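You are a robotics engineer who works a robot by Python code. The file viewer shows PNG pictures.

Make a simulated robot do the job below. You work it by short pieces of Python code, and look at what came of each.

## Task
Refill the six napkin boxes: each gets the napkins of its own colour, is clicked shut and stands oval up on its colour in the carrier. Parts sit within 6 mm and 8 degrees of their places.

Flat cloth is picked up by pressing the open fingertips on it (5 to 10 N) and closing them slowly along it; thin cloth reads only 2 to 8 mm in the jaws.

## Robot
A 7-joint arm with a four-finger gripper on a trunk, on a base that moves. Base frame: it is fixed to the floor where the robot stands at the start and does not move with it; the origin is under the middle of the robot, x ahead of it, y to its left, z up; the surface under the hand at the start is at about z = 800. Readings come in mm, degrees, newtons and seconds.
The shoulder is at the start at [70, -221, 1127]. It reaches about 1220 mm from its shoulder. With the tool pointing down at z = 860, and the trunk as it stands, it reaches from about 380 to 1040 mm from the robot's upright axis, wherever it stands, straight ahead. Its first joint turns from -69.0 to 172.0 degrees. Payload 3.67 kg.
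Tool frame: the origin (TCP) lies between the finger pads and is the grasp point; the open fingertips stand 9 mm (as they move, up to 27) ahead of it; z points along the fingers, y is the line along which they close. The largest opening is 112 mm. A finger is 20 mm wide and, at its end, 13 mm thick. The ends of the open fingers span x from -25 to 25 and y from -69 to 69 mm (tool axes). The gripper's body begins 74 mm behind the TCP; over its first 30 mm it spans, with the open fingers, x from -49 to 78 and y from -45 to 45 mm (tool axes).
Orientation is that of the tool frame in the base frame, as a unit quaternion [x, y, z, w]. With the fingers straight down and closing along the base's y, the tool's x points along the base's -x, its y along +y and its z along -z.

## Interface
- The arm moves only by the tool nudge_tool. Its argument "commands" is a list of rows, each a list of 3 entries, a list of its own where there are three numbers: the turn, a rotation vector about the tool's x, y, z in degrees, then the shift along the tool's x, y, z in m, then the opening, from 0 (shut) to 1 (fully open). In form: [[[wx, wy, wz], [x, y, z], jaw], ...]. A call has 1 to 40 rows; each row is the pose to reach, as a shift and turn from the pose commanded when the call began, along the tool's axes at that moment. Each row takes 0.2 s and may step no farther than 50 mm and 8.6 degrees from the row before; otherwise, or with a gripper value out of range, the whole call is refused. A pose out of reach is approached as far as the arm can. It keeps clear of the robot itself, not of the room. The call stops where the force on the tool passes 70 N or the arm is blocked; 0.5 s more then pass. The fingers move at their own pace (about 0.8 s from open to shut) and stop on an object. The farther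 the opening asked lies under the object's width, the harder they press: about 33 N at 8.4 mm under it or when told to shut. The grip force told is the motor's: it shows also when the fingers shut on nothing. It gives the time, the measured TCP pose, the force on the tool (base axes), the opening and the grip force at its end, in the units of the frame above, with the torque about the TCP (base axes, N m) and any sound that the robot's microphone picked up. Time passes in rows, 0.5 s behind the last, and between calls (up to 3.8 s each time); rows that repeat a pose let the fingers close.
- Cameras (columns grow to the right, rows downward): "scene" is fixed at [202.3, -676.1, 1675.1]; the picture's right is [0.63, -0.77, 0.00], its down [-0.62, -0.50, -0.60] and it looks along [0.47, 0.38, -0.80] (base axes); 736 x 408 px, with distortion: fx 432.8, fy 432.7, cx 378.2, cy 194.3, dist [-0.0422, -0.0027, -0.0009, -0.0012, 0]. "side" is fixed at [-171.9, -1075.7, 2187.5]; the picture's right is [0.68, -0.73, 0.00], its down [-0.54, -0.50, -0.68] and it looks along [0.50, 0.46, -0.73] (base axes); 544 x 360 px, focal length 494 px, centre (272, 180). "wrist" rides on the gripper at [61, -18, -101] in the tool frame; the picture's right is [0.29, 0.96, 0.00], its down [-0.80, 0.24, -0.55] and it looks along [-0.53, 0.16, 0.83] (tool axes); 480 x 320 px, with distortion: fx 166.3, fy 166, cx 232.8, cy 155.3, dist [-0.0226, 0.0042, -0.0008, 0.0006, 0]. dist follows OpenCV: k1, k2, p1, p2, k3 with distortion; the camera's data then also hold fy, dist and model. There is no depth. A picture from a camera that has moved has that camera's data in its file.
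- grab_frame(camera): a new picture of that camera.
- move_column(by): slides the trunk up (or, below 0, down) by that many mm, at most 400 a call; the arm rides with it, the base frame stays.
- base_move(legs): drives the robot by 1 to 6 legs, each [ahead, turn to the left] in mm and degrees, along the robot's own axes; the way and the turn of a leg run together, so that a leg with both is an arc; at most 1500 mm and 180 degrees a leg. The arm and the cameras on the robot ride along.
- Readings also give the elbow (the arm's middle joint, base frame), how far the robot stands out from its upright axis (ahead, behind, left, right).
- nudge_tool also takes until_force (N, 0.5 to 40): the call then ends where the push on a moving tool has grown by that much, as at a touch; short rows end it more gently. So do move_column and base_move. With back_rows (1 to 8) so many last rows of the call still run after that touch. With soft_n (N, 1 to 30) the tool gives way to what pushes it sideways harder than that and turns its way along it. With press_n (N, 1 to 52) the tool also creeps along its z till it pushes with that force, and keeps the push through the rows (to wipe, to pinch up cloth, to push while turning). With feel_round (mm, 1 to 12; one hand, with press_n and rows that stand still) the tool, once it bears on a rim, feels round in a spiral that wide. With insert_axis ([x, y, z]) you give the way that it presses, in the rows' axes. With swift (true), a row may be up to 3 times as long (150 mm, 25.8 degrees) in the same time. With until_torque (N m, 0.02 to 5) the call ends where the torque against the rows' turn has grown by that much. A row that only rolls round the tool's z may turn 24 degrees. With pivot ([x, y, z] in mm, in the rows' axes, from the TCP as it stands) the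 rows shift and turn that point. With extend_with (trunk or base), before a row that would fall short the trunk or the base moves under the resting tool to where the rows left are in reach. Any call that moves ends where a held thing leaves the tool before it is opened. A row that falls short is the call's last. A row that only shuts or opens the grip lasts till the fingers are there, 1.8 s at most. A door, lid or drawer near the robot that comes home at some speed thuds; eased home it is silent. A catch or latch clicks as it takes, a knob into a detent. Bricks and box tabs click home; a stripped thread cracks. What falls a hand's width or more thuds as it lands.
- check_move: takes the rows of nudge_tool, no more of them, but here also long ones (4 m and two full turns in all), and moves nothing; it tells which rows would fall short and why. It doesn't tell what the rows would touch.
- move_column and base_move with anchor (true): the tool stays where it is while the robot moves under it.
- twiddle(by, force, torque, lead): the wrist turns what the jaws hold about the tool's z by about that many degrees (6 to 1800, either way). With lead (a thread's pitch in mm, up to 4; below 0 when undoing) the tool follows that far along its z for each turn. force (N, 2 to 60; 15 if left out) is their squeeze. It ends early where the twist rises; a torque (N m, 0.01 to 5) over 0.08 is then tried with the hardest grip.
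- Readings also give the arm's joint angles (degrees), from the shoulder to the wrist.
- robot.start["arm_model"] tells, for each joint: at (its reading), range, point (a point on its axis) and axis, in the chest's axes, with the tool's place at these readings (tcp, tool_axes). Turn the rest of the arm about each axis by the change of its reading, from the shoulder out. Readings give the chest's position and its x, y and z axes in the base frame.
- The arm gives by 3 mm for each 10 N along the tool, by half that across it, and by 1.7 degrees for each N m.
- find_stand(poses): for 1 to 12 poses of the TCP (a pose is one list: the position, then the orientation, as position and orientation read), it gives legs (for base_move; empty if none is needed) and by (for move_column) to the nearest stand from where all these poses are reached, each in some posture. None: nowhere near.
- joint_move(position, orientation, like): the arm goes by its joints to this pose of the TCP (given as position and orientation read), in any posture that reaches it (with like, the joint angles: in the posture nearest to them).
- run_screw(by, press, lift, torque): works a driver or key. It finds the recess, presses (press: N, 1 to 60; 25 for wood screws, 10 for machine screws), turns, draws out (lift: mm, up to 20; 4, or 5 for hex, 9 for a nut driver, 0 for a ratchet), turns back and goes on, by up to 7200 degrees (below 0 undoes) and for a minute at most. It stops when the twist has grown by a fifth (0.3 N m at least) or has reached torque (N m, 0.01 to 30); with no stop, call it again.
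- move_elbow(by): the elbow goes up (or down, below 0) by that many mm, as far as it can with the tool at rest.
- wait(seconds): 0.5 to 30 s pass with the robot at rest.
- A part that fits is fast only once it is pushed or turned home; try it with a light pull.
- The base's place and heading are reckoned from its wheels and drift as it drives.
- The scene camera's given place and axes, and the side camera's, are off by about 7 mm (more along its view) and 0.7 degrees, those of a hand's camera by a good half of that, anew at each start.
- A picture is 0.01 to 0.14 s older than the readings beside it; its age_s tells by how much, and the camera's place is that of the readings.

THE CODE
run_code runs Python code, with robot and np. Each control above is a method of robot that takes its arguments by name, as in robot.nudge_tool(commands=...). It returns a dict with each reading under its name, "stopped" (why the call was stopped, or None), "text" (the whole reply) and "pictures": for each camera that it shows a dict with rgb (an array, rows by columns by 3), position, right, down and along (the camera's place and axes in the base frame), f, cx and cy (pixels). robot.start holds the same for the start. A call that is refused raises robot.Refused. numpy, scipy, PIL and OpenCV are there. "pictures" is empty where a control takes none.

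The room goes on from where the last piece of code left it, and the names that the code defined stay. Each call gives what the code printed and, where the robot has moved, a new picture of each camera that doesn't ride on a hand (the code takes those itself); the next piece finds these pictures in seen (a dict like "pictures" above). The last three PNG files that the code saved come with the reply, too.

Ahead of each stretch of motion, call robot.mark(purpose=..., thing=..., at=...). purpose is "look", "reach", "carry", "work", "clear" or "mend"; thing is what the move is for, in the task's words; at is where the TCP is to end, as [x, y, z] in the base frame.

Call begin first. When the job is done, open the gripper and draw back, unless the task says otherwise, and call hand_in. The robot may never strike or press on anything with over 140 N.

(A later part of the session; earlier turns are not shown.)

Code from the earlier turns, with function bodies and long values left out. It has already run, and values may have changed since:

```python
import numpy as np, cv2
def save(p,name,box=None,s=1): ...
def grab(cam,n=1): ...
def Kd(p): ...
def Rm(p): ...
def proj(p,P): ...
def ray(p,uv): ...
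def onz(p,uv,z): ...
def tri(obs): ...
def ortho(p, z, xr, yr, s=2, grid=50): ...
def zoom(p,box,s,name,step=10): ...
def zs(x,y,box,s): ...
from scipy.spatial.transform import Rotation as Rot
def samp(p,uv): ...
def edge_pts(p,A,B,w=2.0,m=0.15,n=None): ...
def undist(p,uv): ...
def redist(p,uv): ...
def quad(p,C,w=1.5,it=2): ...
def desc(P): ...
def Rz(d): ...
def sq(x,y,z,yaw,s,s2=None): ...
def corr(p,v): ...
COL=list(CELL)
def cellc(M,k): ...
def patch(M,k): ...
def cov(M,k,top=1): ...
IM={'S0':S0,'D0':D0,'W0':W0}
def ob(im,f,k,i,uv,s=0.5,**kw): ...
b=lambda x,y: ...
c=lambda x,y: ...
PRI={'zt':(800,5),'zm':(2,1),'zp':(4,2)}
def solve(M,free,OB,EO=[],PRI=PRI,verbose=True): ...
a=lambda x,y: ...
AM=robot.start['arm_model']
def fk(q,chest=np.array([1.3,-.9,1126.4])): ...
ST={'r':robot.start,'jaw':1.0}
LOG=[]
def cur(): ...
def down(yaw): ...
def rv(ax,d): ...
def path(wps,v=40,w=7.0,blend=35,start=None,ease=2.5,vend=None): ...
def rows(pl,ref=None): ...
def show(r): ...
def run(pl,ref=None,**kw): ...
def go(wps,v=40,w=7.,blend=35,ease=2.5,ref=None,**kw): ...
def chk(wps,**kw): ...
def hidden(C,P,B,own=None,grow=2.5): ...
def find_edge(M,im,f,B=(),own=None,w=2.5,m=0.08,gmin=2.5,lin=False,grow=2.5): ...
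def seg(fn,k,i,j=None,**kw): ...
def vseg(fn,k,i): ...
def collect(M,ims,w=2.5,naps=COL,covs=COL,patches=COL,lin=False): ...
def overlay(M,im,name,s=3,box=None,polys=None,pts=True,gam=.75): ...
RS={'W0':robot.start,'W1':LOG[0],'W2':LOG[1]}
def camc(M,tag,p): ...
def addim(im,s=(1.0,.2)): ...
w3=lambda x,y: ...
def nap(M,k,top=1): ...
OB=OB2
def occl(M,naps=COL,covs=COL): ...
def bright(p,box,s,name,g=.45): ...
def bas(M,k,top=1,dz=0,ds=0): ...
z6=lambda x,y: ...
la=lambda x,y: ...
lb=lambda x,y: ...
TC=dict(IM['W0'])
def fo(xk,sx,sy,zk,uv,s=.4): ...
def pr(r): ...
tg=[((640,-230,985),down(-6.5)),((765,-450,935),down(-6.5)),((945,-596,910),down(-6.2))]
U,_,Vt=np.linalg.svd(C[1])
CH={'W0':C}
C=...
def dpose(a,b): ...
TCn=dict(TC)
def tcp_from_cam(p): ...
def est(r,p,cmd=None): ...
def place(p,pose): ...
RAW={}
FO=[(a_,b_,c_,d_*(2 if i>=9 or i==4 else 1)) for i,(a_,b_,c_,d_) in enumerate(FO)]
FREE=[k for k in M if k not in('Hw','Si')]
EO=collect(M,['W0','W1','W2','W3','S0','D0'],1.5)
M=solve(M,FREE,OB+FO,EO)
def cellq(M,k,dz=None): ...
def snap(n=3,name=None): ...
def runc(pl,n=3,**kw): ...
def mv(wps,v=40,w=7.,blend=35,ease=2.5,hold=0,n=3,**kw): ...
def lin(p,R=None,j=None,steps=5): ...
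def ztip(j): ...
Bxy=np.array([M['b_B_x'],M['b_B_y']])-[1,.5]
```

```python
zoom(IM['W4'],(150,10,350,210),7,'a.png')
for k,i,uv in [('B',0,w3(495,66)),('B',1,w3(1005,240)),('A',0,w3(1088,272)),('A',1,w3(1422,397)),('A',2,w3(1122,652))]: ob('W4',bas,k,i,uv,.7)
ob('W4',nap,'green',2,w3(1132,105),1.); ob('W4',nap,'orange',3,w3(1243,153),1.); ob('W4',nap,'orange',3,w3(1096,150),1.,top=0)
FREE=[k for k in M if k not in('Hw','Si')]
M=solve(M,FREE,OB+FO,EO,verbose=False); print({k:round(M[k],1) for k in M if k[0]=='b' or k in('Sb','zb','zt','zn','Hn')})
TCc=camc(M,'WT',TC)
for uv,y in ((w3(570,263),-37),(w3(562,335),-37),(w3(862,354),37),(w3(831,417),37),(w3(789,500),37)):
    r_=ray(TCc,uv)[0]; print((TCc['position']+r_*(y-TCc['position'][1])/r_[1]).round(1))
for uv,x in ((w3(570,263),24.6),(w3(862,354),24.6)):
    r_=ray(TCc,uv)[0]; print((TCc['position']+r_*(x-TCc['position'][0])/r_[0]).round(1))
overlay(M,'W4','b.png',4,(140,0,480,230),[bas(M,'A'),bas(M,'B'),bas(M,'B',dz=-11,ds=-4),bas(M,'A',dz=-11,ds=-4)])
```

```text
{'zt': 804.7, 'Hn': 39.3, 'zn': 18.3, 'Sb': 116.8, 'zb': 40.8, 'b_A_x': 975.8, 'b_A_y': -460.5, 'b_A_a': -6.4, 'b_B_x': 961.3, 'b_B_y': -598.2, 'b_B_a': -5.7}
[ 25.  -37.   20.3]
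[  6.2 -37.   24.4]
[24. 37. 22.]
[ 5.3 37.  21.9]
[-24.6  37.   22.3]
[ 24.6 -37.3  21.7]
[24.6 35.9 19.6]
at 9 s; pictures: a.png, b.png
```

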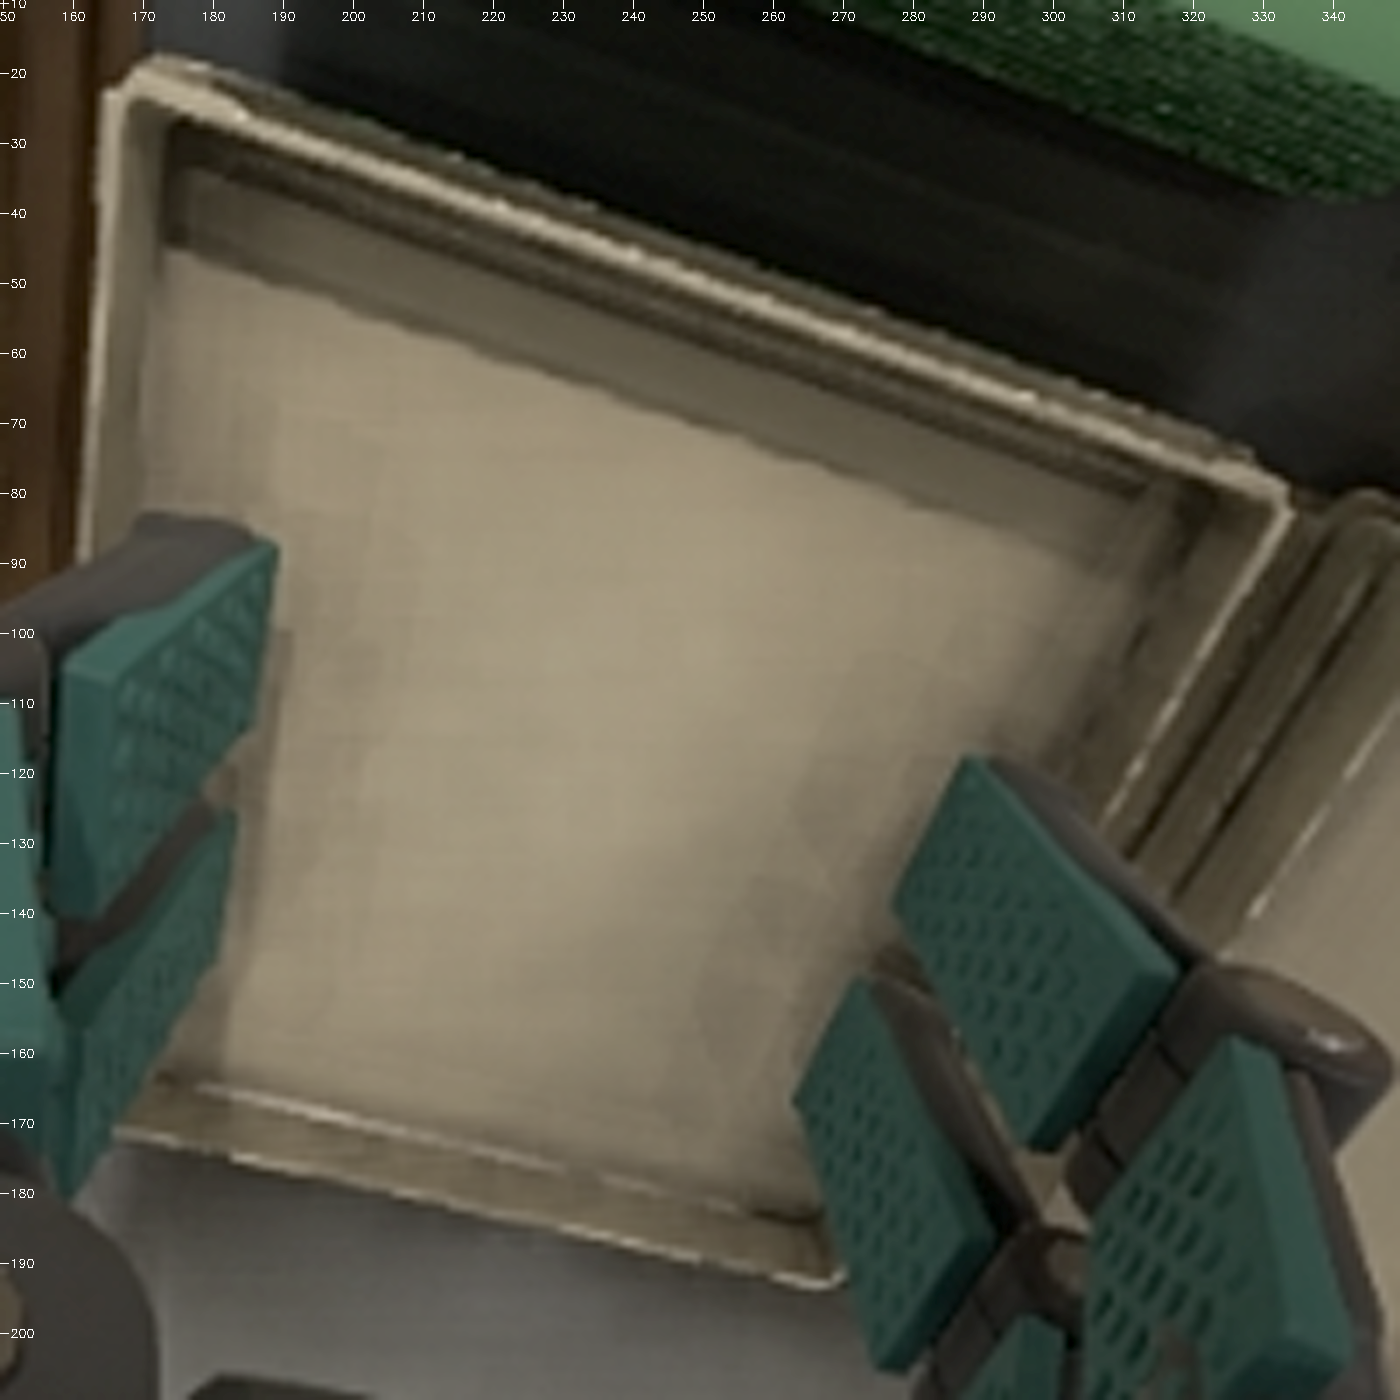

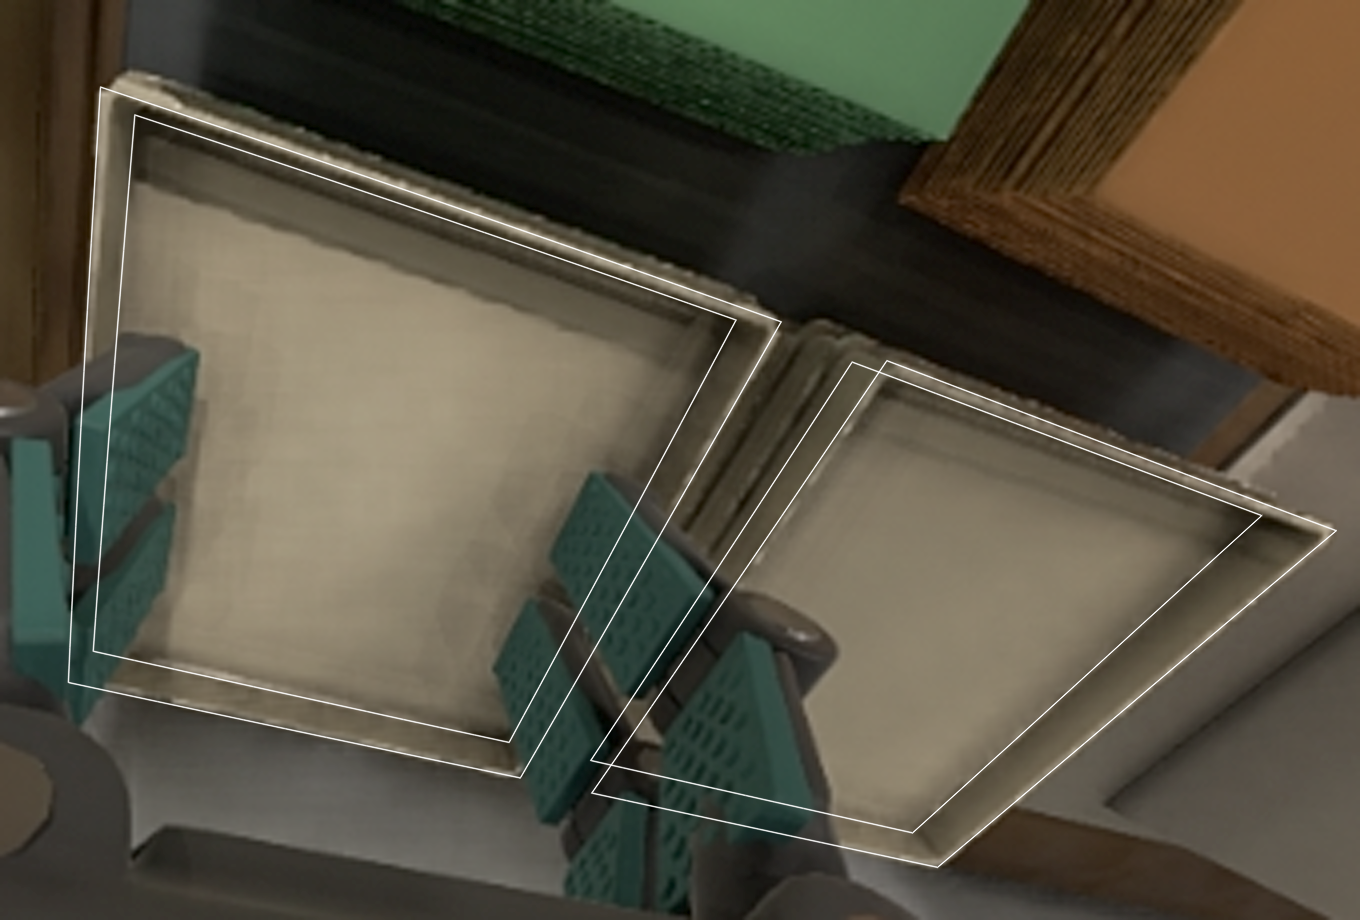

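```python
for x in (24,20):
  for uv in (la(608,168),la(560,148),la(480,130),la(410,120),la(365,165),la(200,210),la(0,275),la(70,358),la(245,285)):
    r_=ray(TCc,uv)[0]; print((TCc['position']+r_*(x-TCc['position'][0])/r_[0]).round(1),end=' ')
  print()
p=ST['cmd'][0]
r=runc(lin((961.2,-598.2,849),down(-6.0),steps=8),until_force=3)
save(IM[ST['im']],'w.png',None,3)
```

```text
[ 24.  -59.   10.7] [ 24.  -62.4  11.9] [ 24.  -66.7  10.8] [ 24.  -69.7   8.7] [ 24.  -66.9  -1.9] [ 24.  -67.6 -15.4] [ 24.  -67.5 -28.9] [ 24.  -61.1 -34.7] [ 24.  -61.3 -23. ] 
[ 20.  -64.6  24.8] [ 20.  -68.4  26.2] [ 20.  -73.2  24.9] [ 20.  -76.7  22.5] [ 20.  -73.5  10.6] [ 20.  -74.2  -4.7] [ 20.  -74.1 -19.8] [ 20.  -66.9 -26.4] [ 20.  -67.1 -13.2] 
t 11.2 p [ 961.1 -598.4  861.2] z [-0.004  0.    -1.   ] yaw -6.3 F [-0.1, 0.7, 0.1] T [0.03, 0.01, 0.01] w 74.1 g 0.1 stop: stopped in row 6: the force on the tool changed by as much as was asked; the commanded pose now lies on the row's line, as far along as the tool got
    {"joints allow a turn about the tool's z of": [190.0, -170.0], 'stopped in row 6': "the force on the tool changed by as much as was asked; the commanded pose now lies on the row's line, as far along as the tool got"}
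t: 11.2
position: [961.1, -598.4, 861.2]
orientation: [0.055, 0.998, 0.0, -0.002]
force: [-0.1, 0.7, 0.1]
wrist_torque: [0.03, 0.01, 0.01]
gripper_width: 74.1
grip_force: 0.1
joint angles: [106.4, 29.6, 16.9, 38.6, -26.3, -69.4, -7.8]
elbow: [516.7, -467.0, 1220.8]
joints allow a turn about the tool's z of: [190.0, -170.0]
trunk travel left (down, up): [-575.0, 265.0]
robot x, y, heading: [0.7, 0.5, 0.2]
stands out: [1018.0, 280.0, 300.0, 659.0]
chest position: [0.2, -1.2, 1126.4]
chest axes: [[1.0, 0.0, -0.0003], [0.0, 1.0, 0.0007], [0.0003, -0.0007, 1.0]]
stopped in row 6: the force on the tool changed by as much as was asked; the commanded pose now lies on the row's line, as far along as the tool got
    W5 est [ 961.  -598.6  861. ] est-cmd [-0.07 -0.11 -0.19  0.01  0.18 -0.14]
at 11 s; pictures: scene, side, w.png
```

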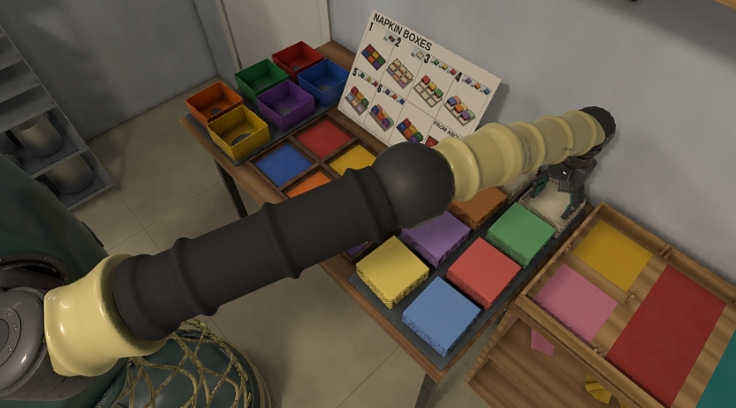

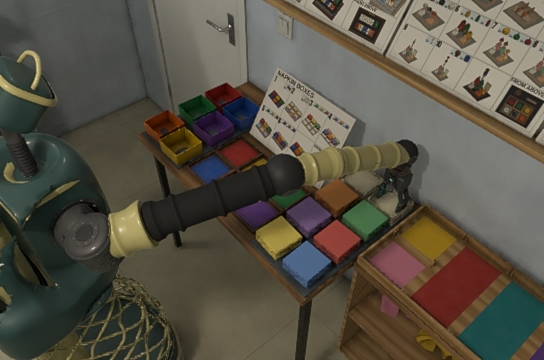

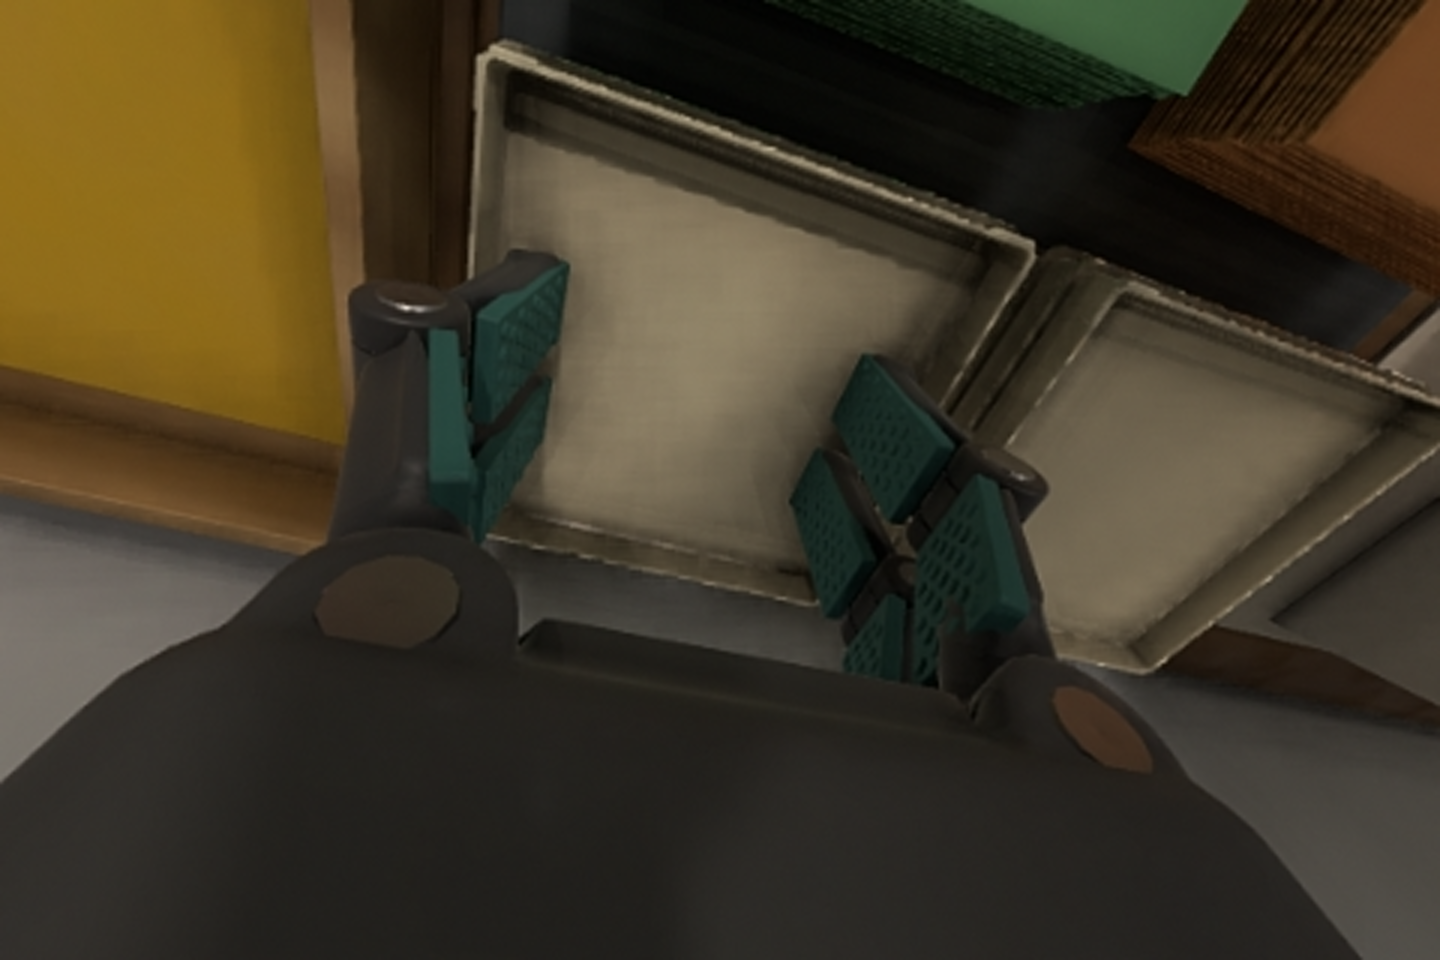

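```python
robot.mark(purpose='reach',thing='base of a napkin box',at=[961,-598,858])
p,R=ST['cmd']; R=down(-6.1)
pl=[(p+[0,0,-dz],R,j) for dz,j in ((.3,80),(1.5,85),(2.8,89),(3.2,93),(3.2,93),(3.2,93))]
r=runc(pl)
save(IM[ST['im']],'w.png',None,3)
```

```text
t 12.5 p [ 961.1 -598.8  858.4] z [-0.006  0.002 -1.   ] yaw -6.0 F [0.4, -0.2, 0.2] T [0.01, 0.0, 0.01] w 92.6 g 0.1 stop: None
    {'mean force': [-0.23, -0.07, -0.1], "joints allow a turn about the tool's z of": [190.0, -170.0]}
    W6 est [ 960.8 -598.5  858.3] est-cmd [-0.27 -0.    0.33  0.12  0.27  0.17]
at 13 s; pictures: scene, side, w.png
```

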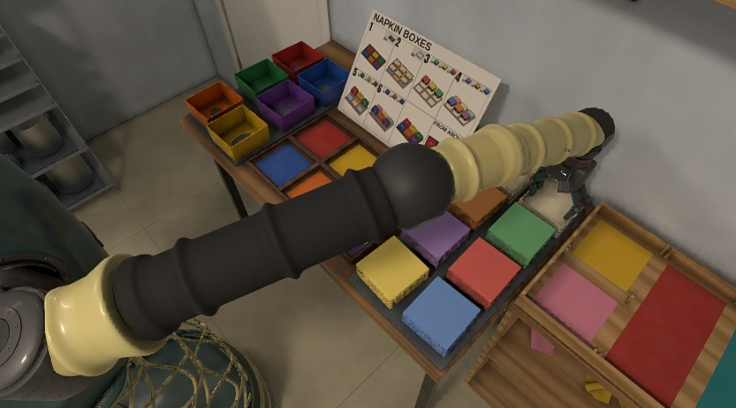

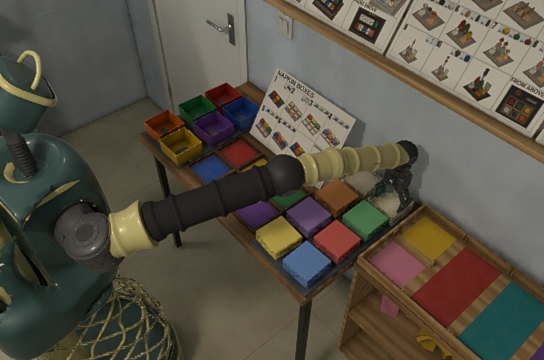

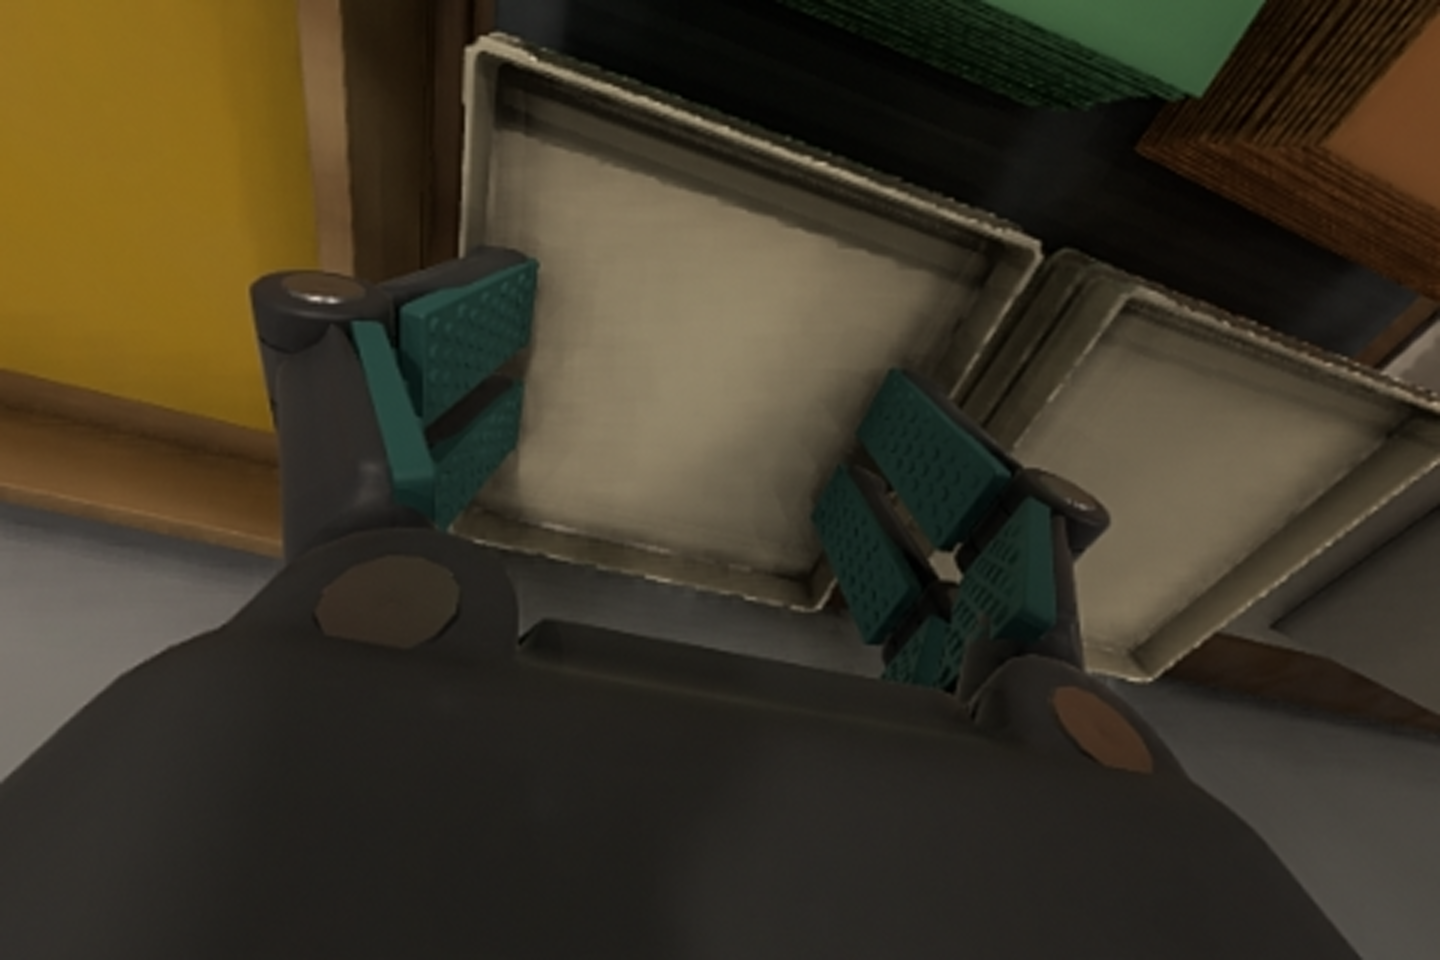

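```python
zoom(IM['W6'],(80,60,200,190),9,'a.png'); zoom(IM['W6'],(255,95,380,225),9,'b.png')
for uv,x in ((w3(539,262),24.6),(w3(893,369),24.6),(w3(531,335),5.1),(w3(856,432),5.1),(w3(811,516),-24.6),(w3(423,312),24.6),(w3(998,476),24.6)):
    r_=ray(TCc,uv)[0]; print((TCc['position']+r_*(x-TCc['position'][0])/r_[0]).round(1))
print(ztip(92.6))
```

```text
[ 24.6 -42.5  15. ]
[24.6 42.8 14.7]
[  5.1 -43.9  21.6]
[ 5.1 43.2 17. ]
[-24.6  43.1  16.7]
[ 24.6 -47.7 -27.9]
[ 24.6  46.2 -30.2]
16.57939171518862
at 13 s; pictures: a.png, b.png
```

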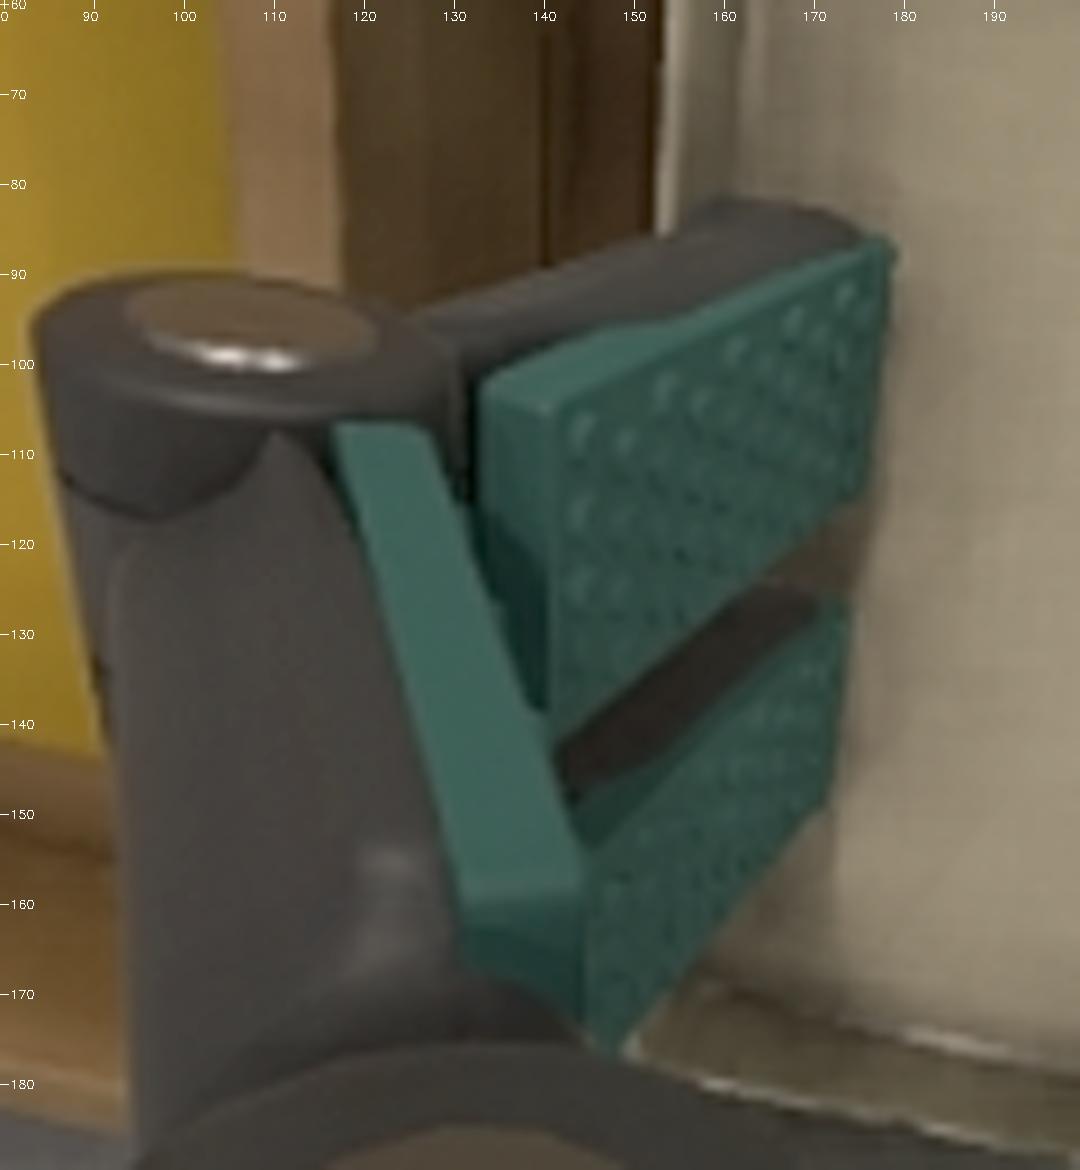

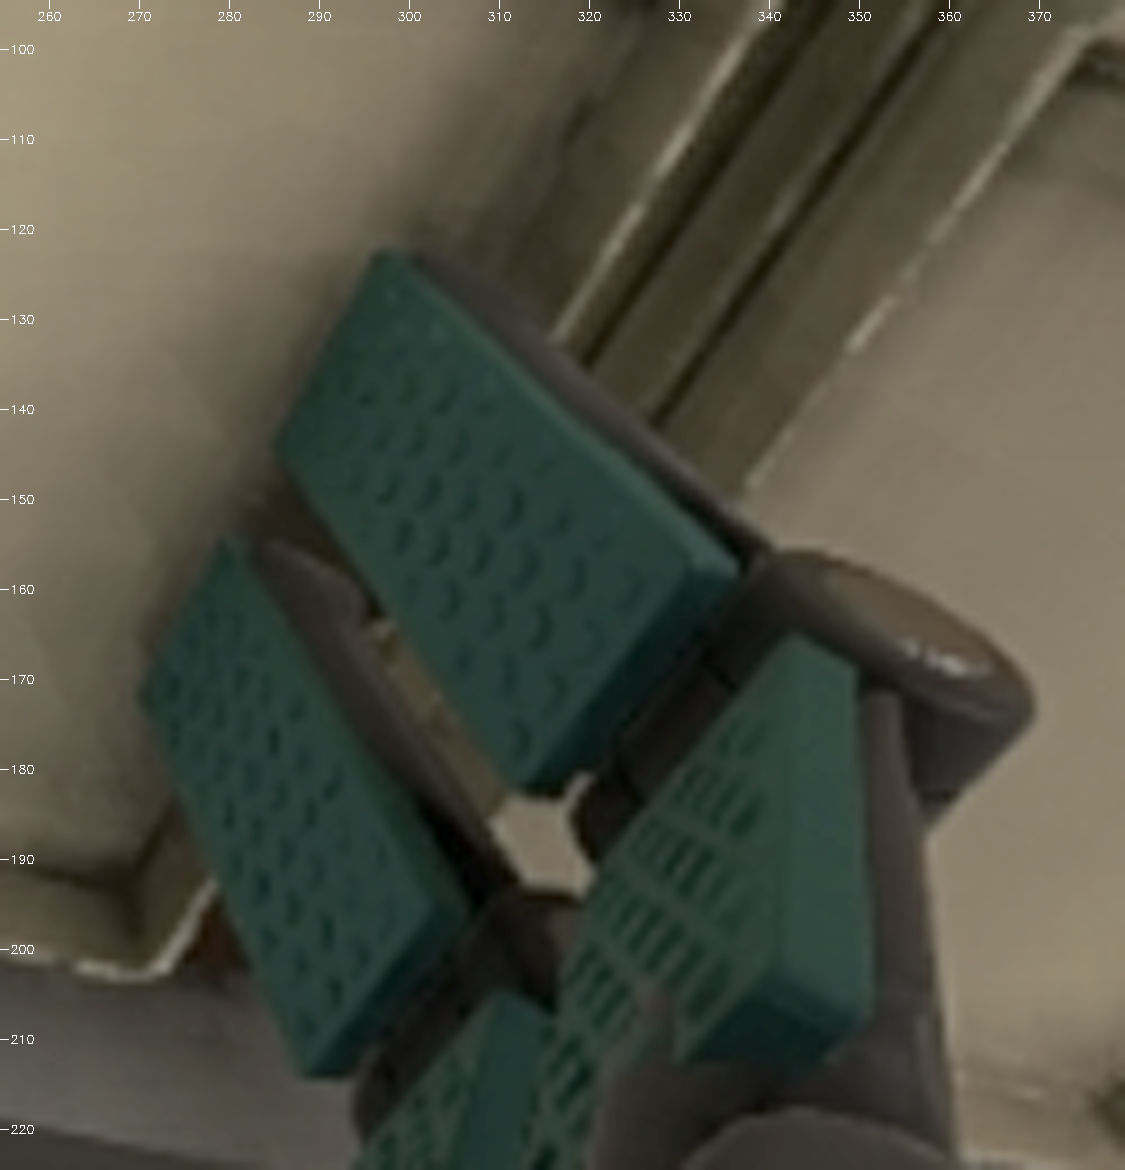

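```python
robot.mark(purpose='carry',thing='base of a napkin box',at=[961,-598,868])
p,R=ST['cmd']
pl=[(p+[0,0,dz],R,j) for dz,j in ((-1.2,97),(-2.2,97),(-2.2,97),(-1.5,97),(1,97),(5,97),(9,97),(11,97))]
r=runc(pl)
save(IM[ST['im']],'w.png',None,3)
```

```text
t 14.4 p [ 960.3 -597.6  868. ] z [-0.006  0.002 -1.   ] yaw -5.8 F [0.6, -0.5, 0.2] T [0.01, 0.0, -0.01] w 96.6 g 0.0 stop: None
    {"joints allow a turn about the tool's z of": [190.0, -170.0]}
    W7 est [ 960.4 -598.3  868.1] est-cmd [-0.68  0.2  -0.82  0.13  0.27  0.19]
at 14 s; pictures: scene, side, w.png
```

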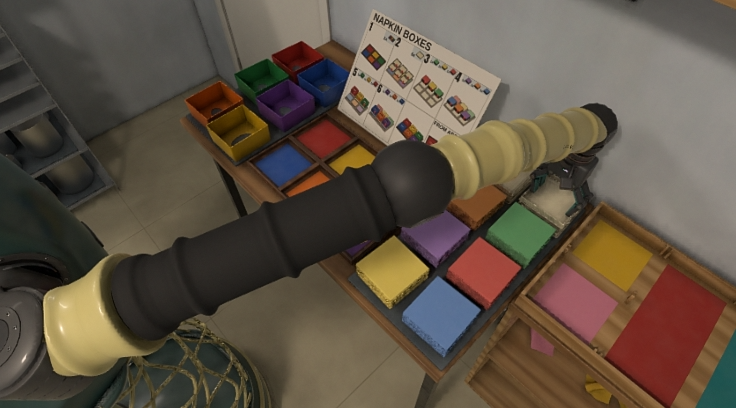

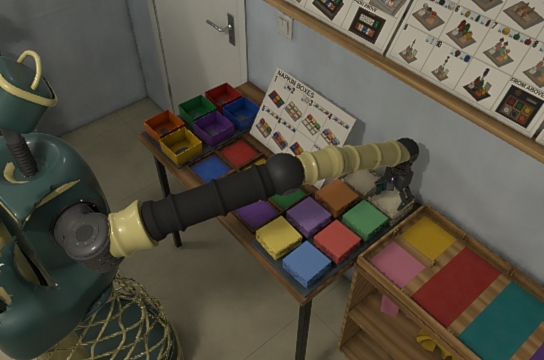

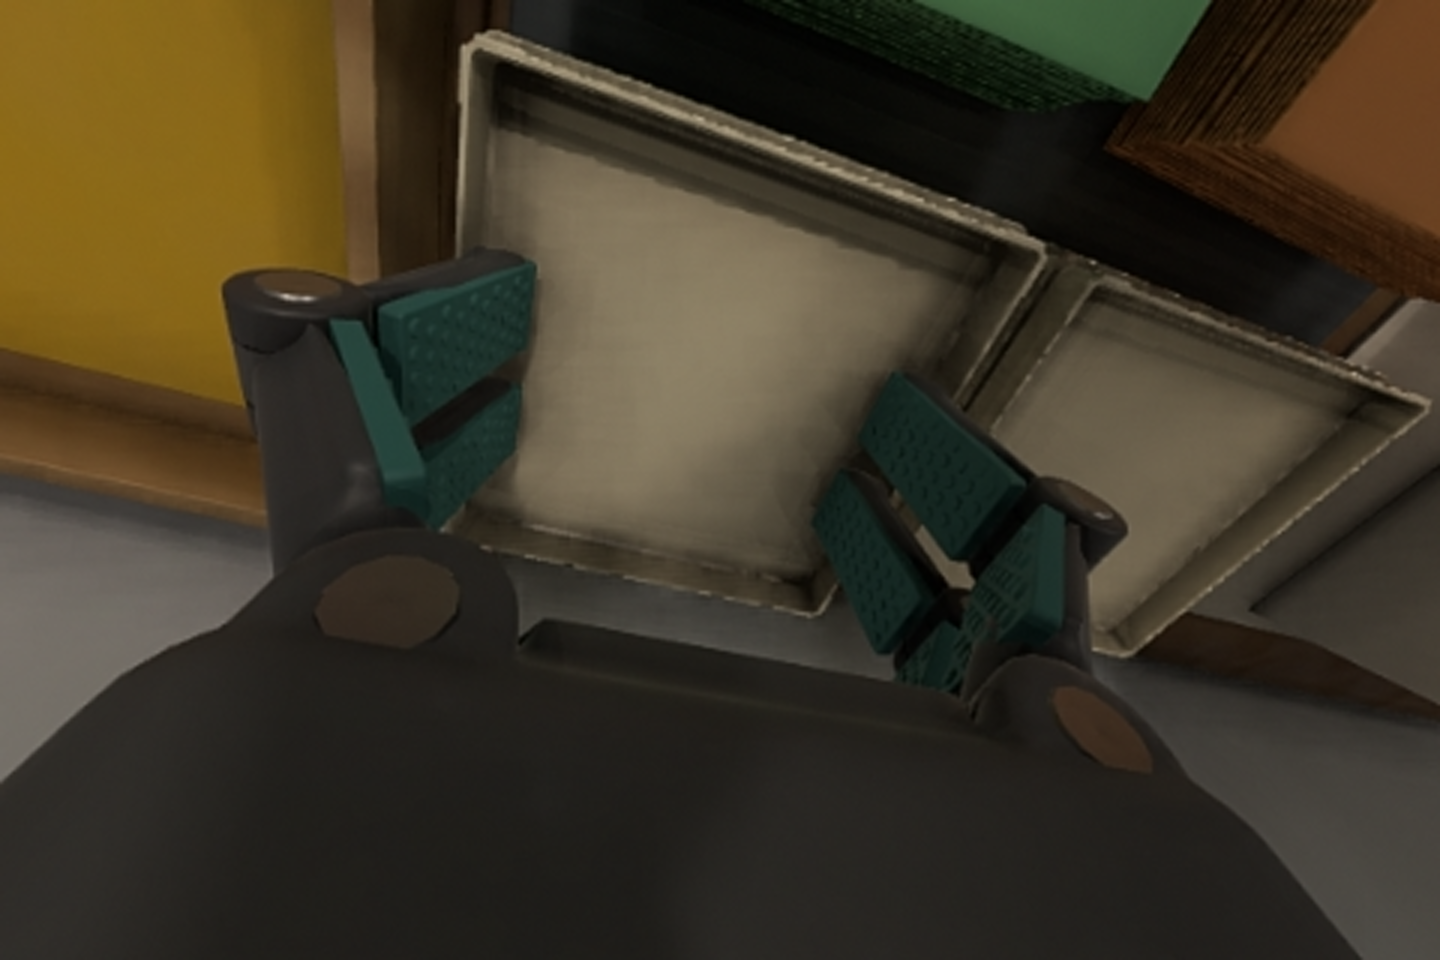

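```python
TY=M['cyaw']; RT=Rz(TY)
def T(u,v,z): return RT@[u,v,z]
def UV(p): return (RT.T@np.array(p,float))
print({k:UV(cellc(M,k)).round(1).tolist() for k in COL})
c=cellc(M,'red')
robot.mark(purpose='carry',thing='base of a napkin box',at=[c[0],c[1],830])
u0,v0,_=UV(ST['cmd'][0]); uc,vc,_=UV(c)
r=mv([(T(u0-5,v0,920),None,None),(T(775,-370,920),down(TY),None),(T(uc,vc-25,895),None,None),(T(uc,vc,875),None,None),(T(uc,vc,848),None,None)],v=36,blend=30,ease=3)
save(IM[ST['im']],'w.png',None,3)
```

```text
{'red': [777.9, 86.0, 0.0], 'yellow': [777.9, -53.9, 0.0], 'green': [777.9, -193.9, 0.0], 'blue': [638.0, 86.0, 0.0], 'orange': [638.0, -53.9, 0.0], 'purple': [638.0, -193.9, 0.0]}
t 20.8 p [7.818e+02 2.000e-01 8.473e+02] z [-0.002  0.    -1.   ] yaw -6.0 F [-1.1, -0.7, -0.1] T [0.01, -0.03, -0.01] w 96.6 g 0.1 stop: None
    {"joints allow a turn about the tool's z of": [90.0, -240.0]}
    W8 est [ 7.816e+02 -1.000e-01  8.475e+02] est-cmd [-1.05 -0.11 -0.52  0.02  0.08  0.35]
at 21 s; pictures: scene, side, w.png
```

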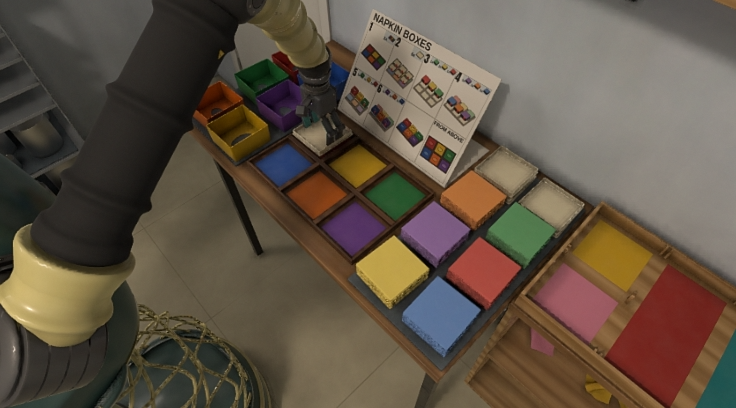

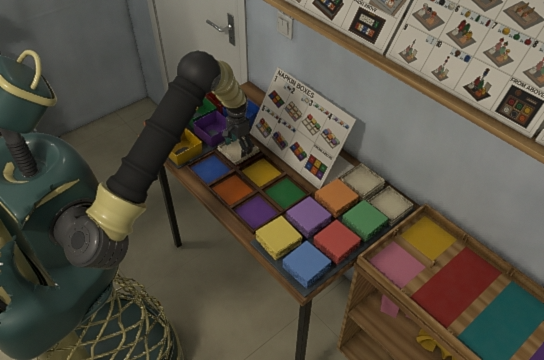

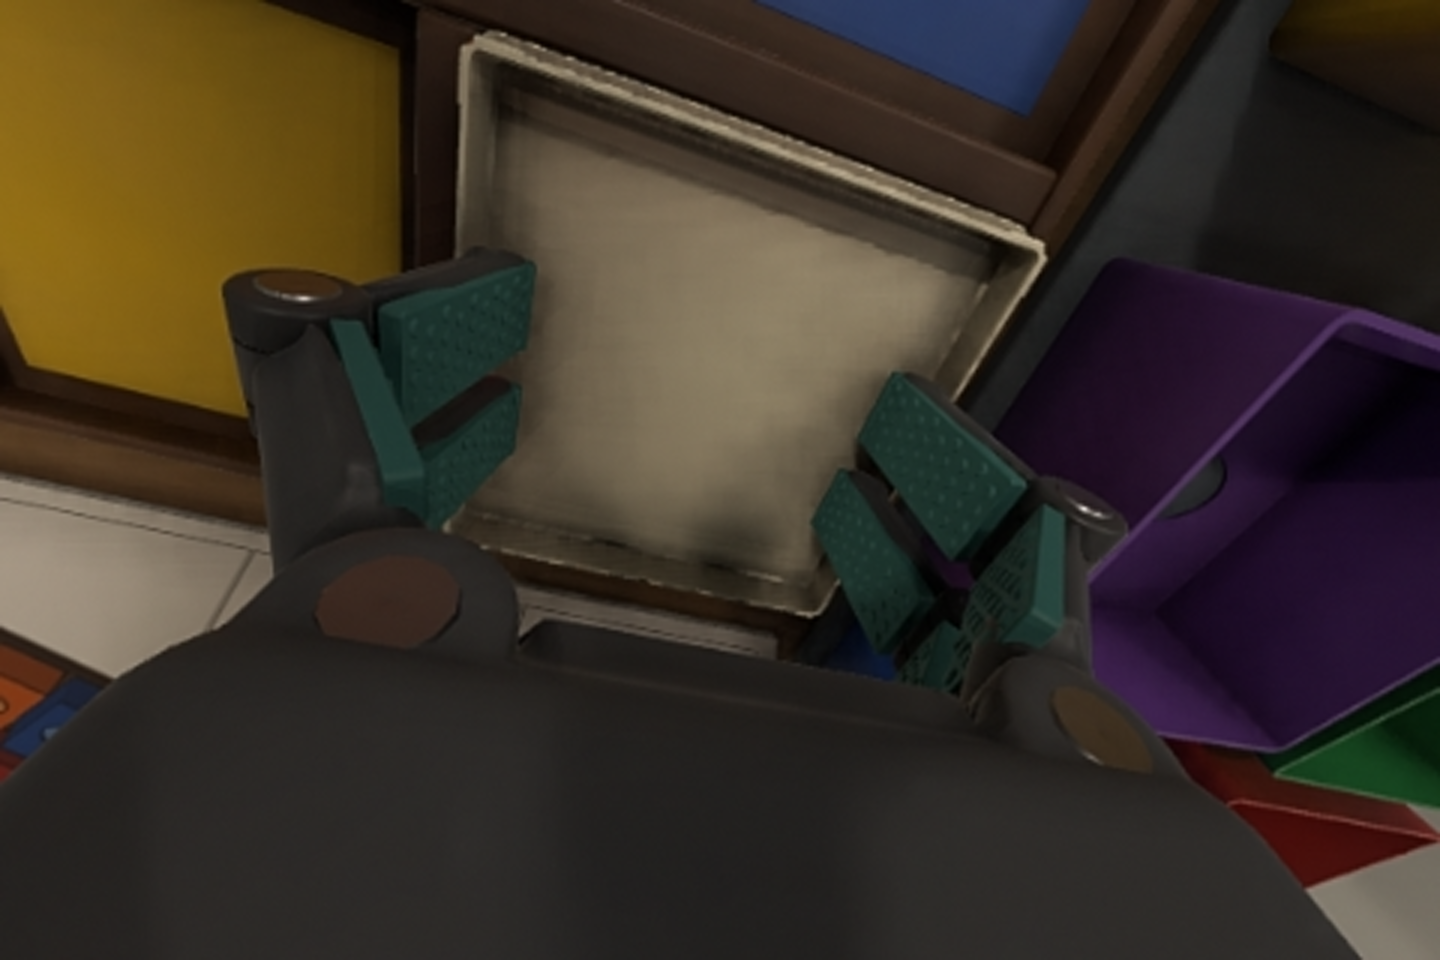

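```python
e=ST['est']
def held_sq(e,dz,s,dx=0,dy=0,a=0):
    return (sq(dx,dy,dz,a,s)@e[1].T)+e[0]
overlay(M,'W8','a.png',3,None,[cellq(M,k) for k in COL]+[patch(M,k) for k in COL]+[cov(M,'purple'),held_sq(e,10.5,116),held_sq(e,21,121)],pts=False,gam=.6)
zoom(IM['W8'],(140,0,365,110),7,'b.png')
```

```text
at 21 s; pictures: a.png, b.png
```

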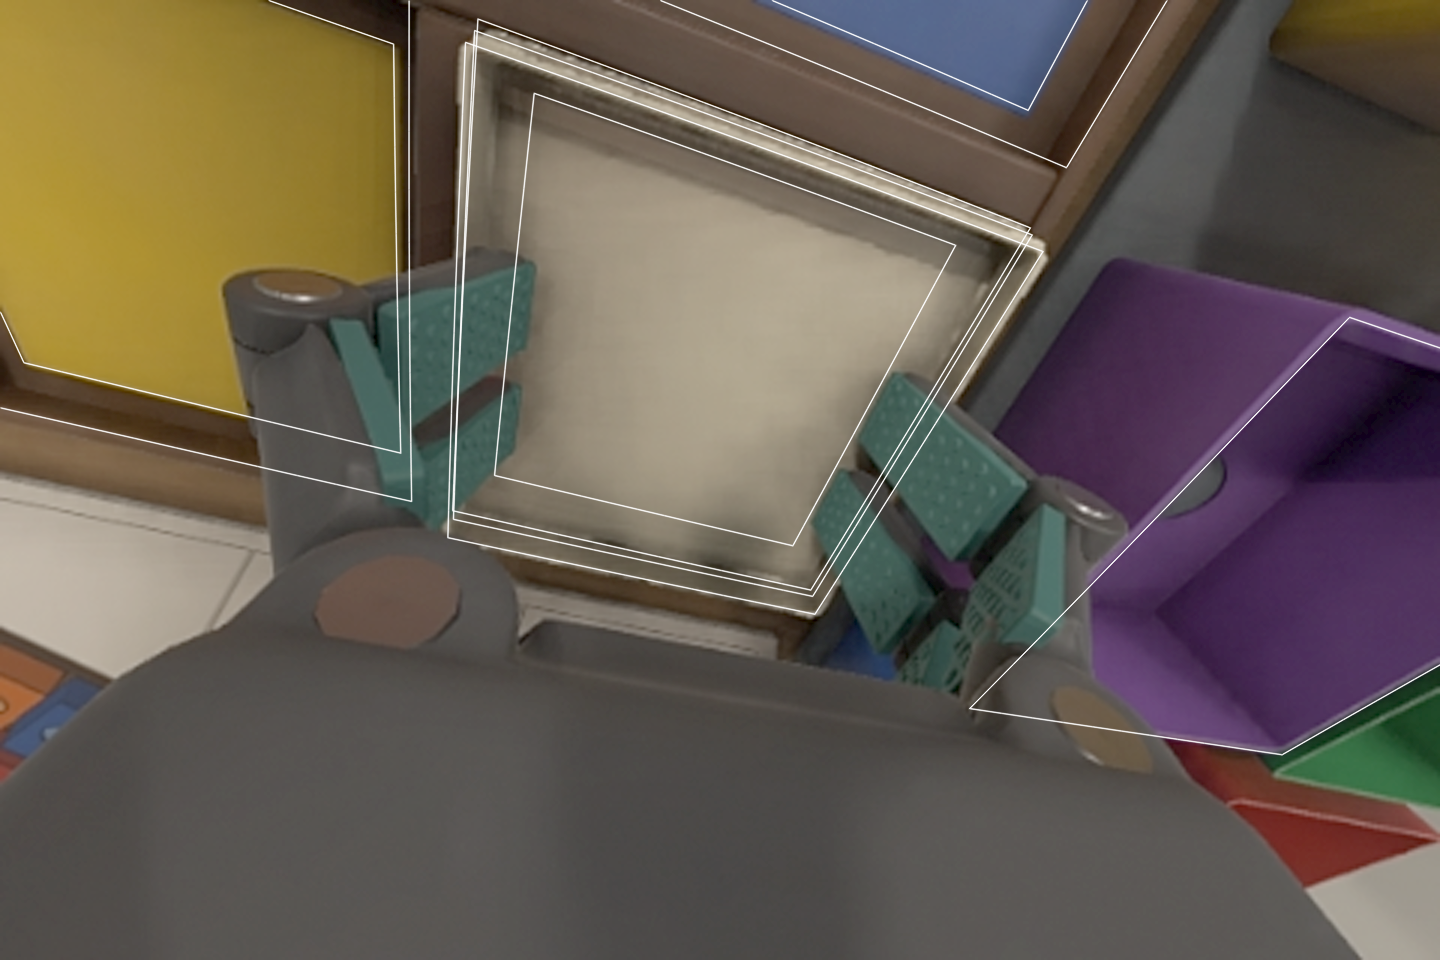

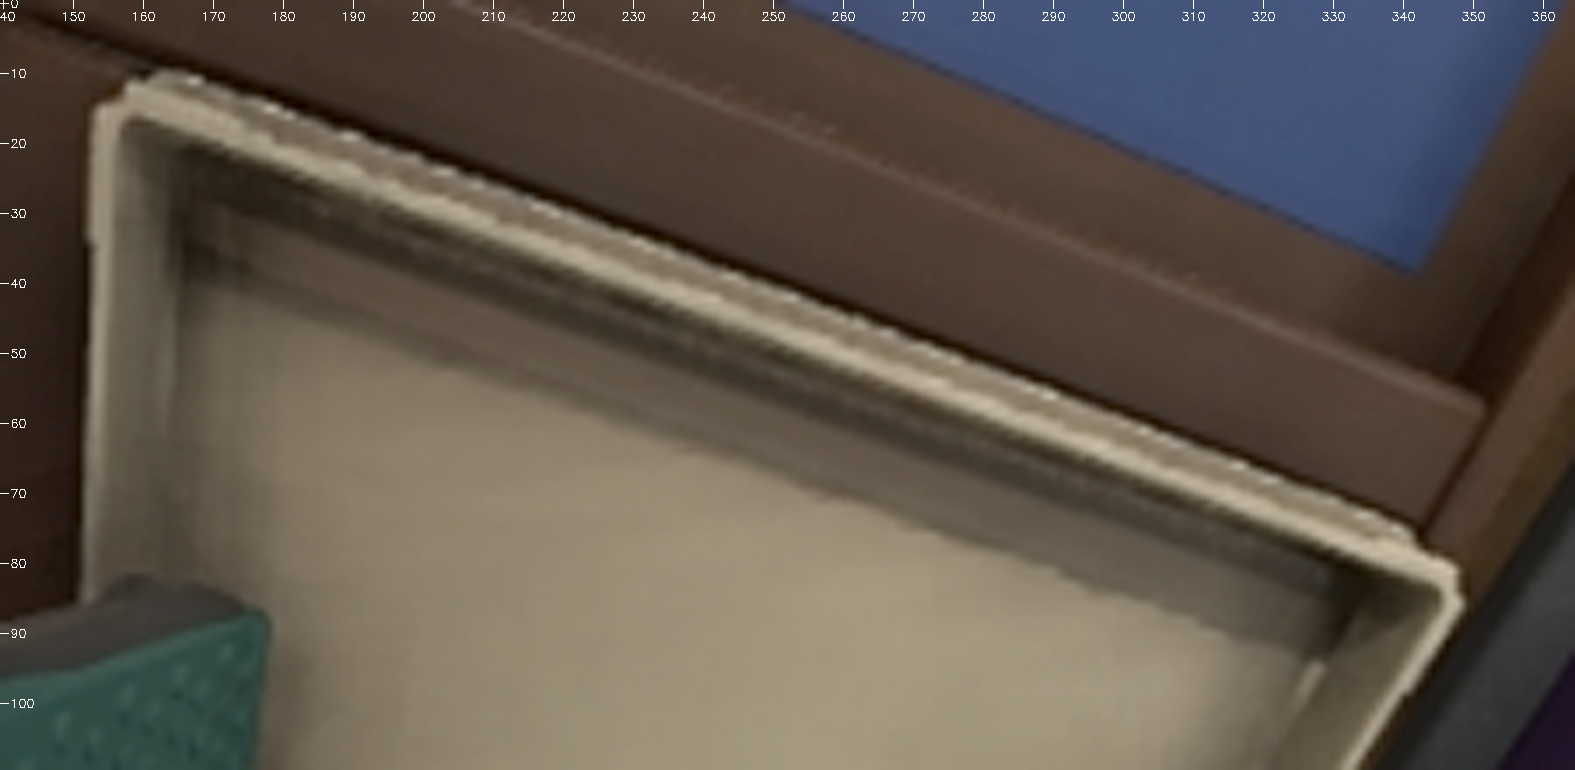

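```python
r=runc(lin((c[0]+1.3,c[1],826),down(TY-.2),steps=7),until_force=2.5)
save(IM[ST['im']],'w.png',None,3)
```

```text
t 23.1 p [785.5  -1.2 827.3] z [-0.004  0.002 -1.   ] yaw -6.5 F [-0.1, -0.1, 0.8] T [0.01, 0.0, 0.0] w 96.6 g 0.0 stop: stopped in row 7: the force on the tool changed by as much as was asked; the commanded pose now lies on the row's line, as far along as the tool got
    {"joints allow a turn about the tool's z of": [90.0, -240.0], 'stopped in row 7': "the force on the tool changed by as much as was asked; the commanded pose now lies on the row's line, as far along as the tool got"}
t: 23.1
position: [785.5, -1.2, 827.3]
orientation: [0.057, 0.998, 0.001, -0.002]
force: [-0.1, -0.1, 0.8]
wrist_torque: [0.01, 0.0, 0.0]
gripper_width: 96.6
grip_force: 0.0
joint angles: [126.1, -4.0, 20.7, 91.4, -23.2, -38.4, 40.8]
elbow: [508.2, -172.6, 1405.1]
joints allow a turn about the tool's z of: [90.0, -240.0]
trunk travel left (down, up): [-575.0, 265.0]
robot x, y, heading: [0.7, 0.5, 0.2]
stands out: [854.0, 280.0, 300.0, 300.0]
chest position: [0.7, -0.9, 1127.4]
chest axes: [[1.0, 0.0, -0.0001], [0.0, 1.0, 0.0002], [0.0001, -0.0002, 1.0]]
stopped in row 7: the force on the tool changed by as much as was asked; the commanded pose now lies on the row's line, as far along as the tool got
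    W9 est [784.4  -1.1 827.9] est-cmd [-1.13  0.08  0.87  0.11  0.21  0.  ]
at 23 s; pictures: scene, side, w.png
```

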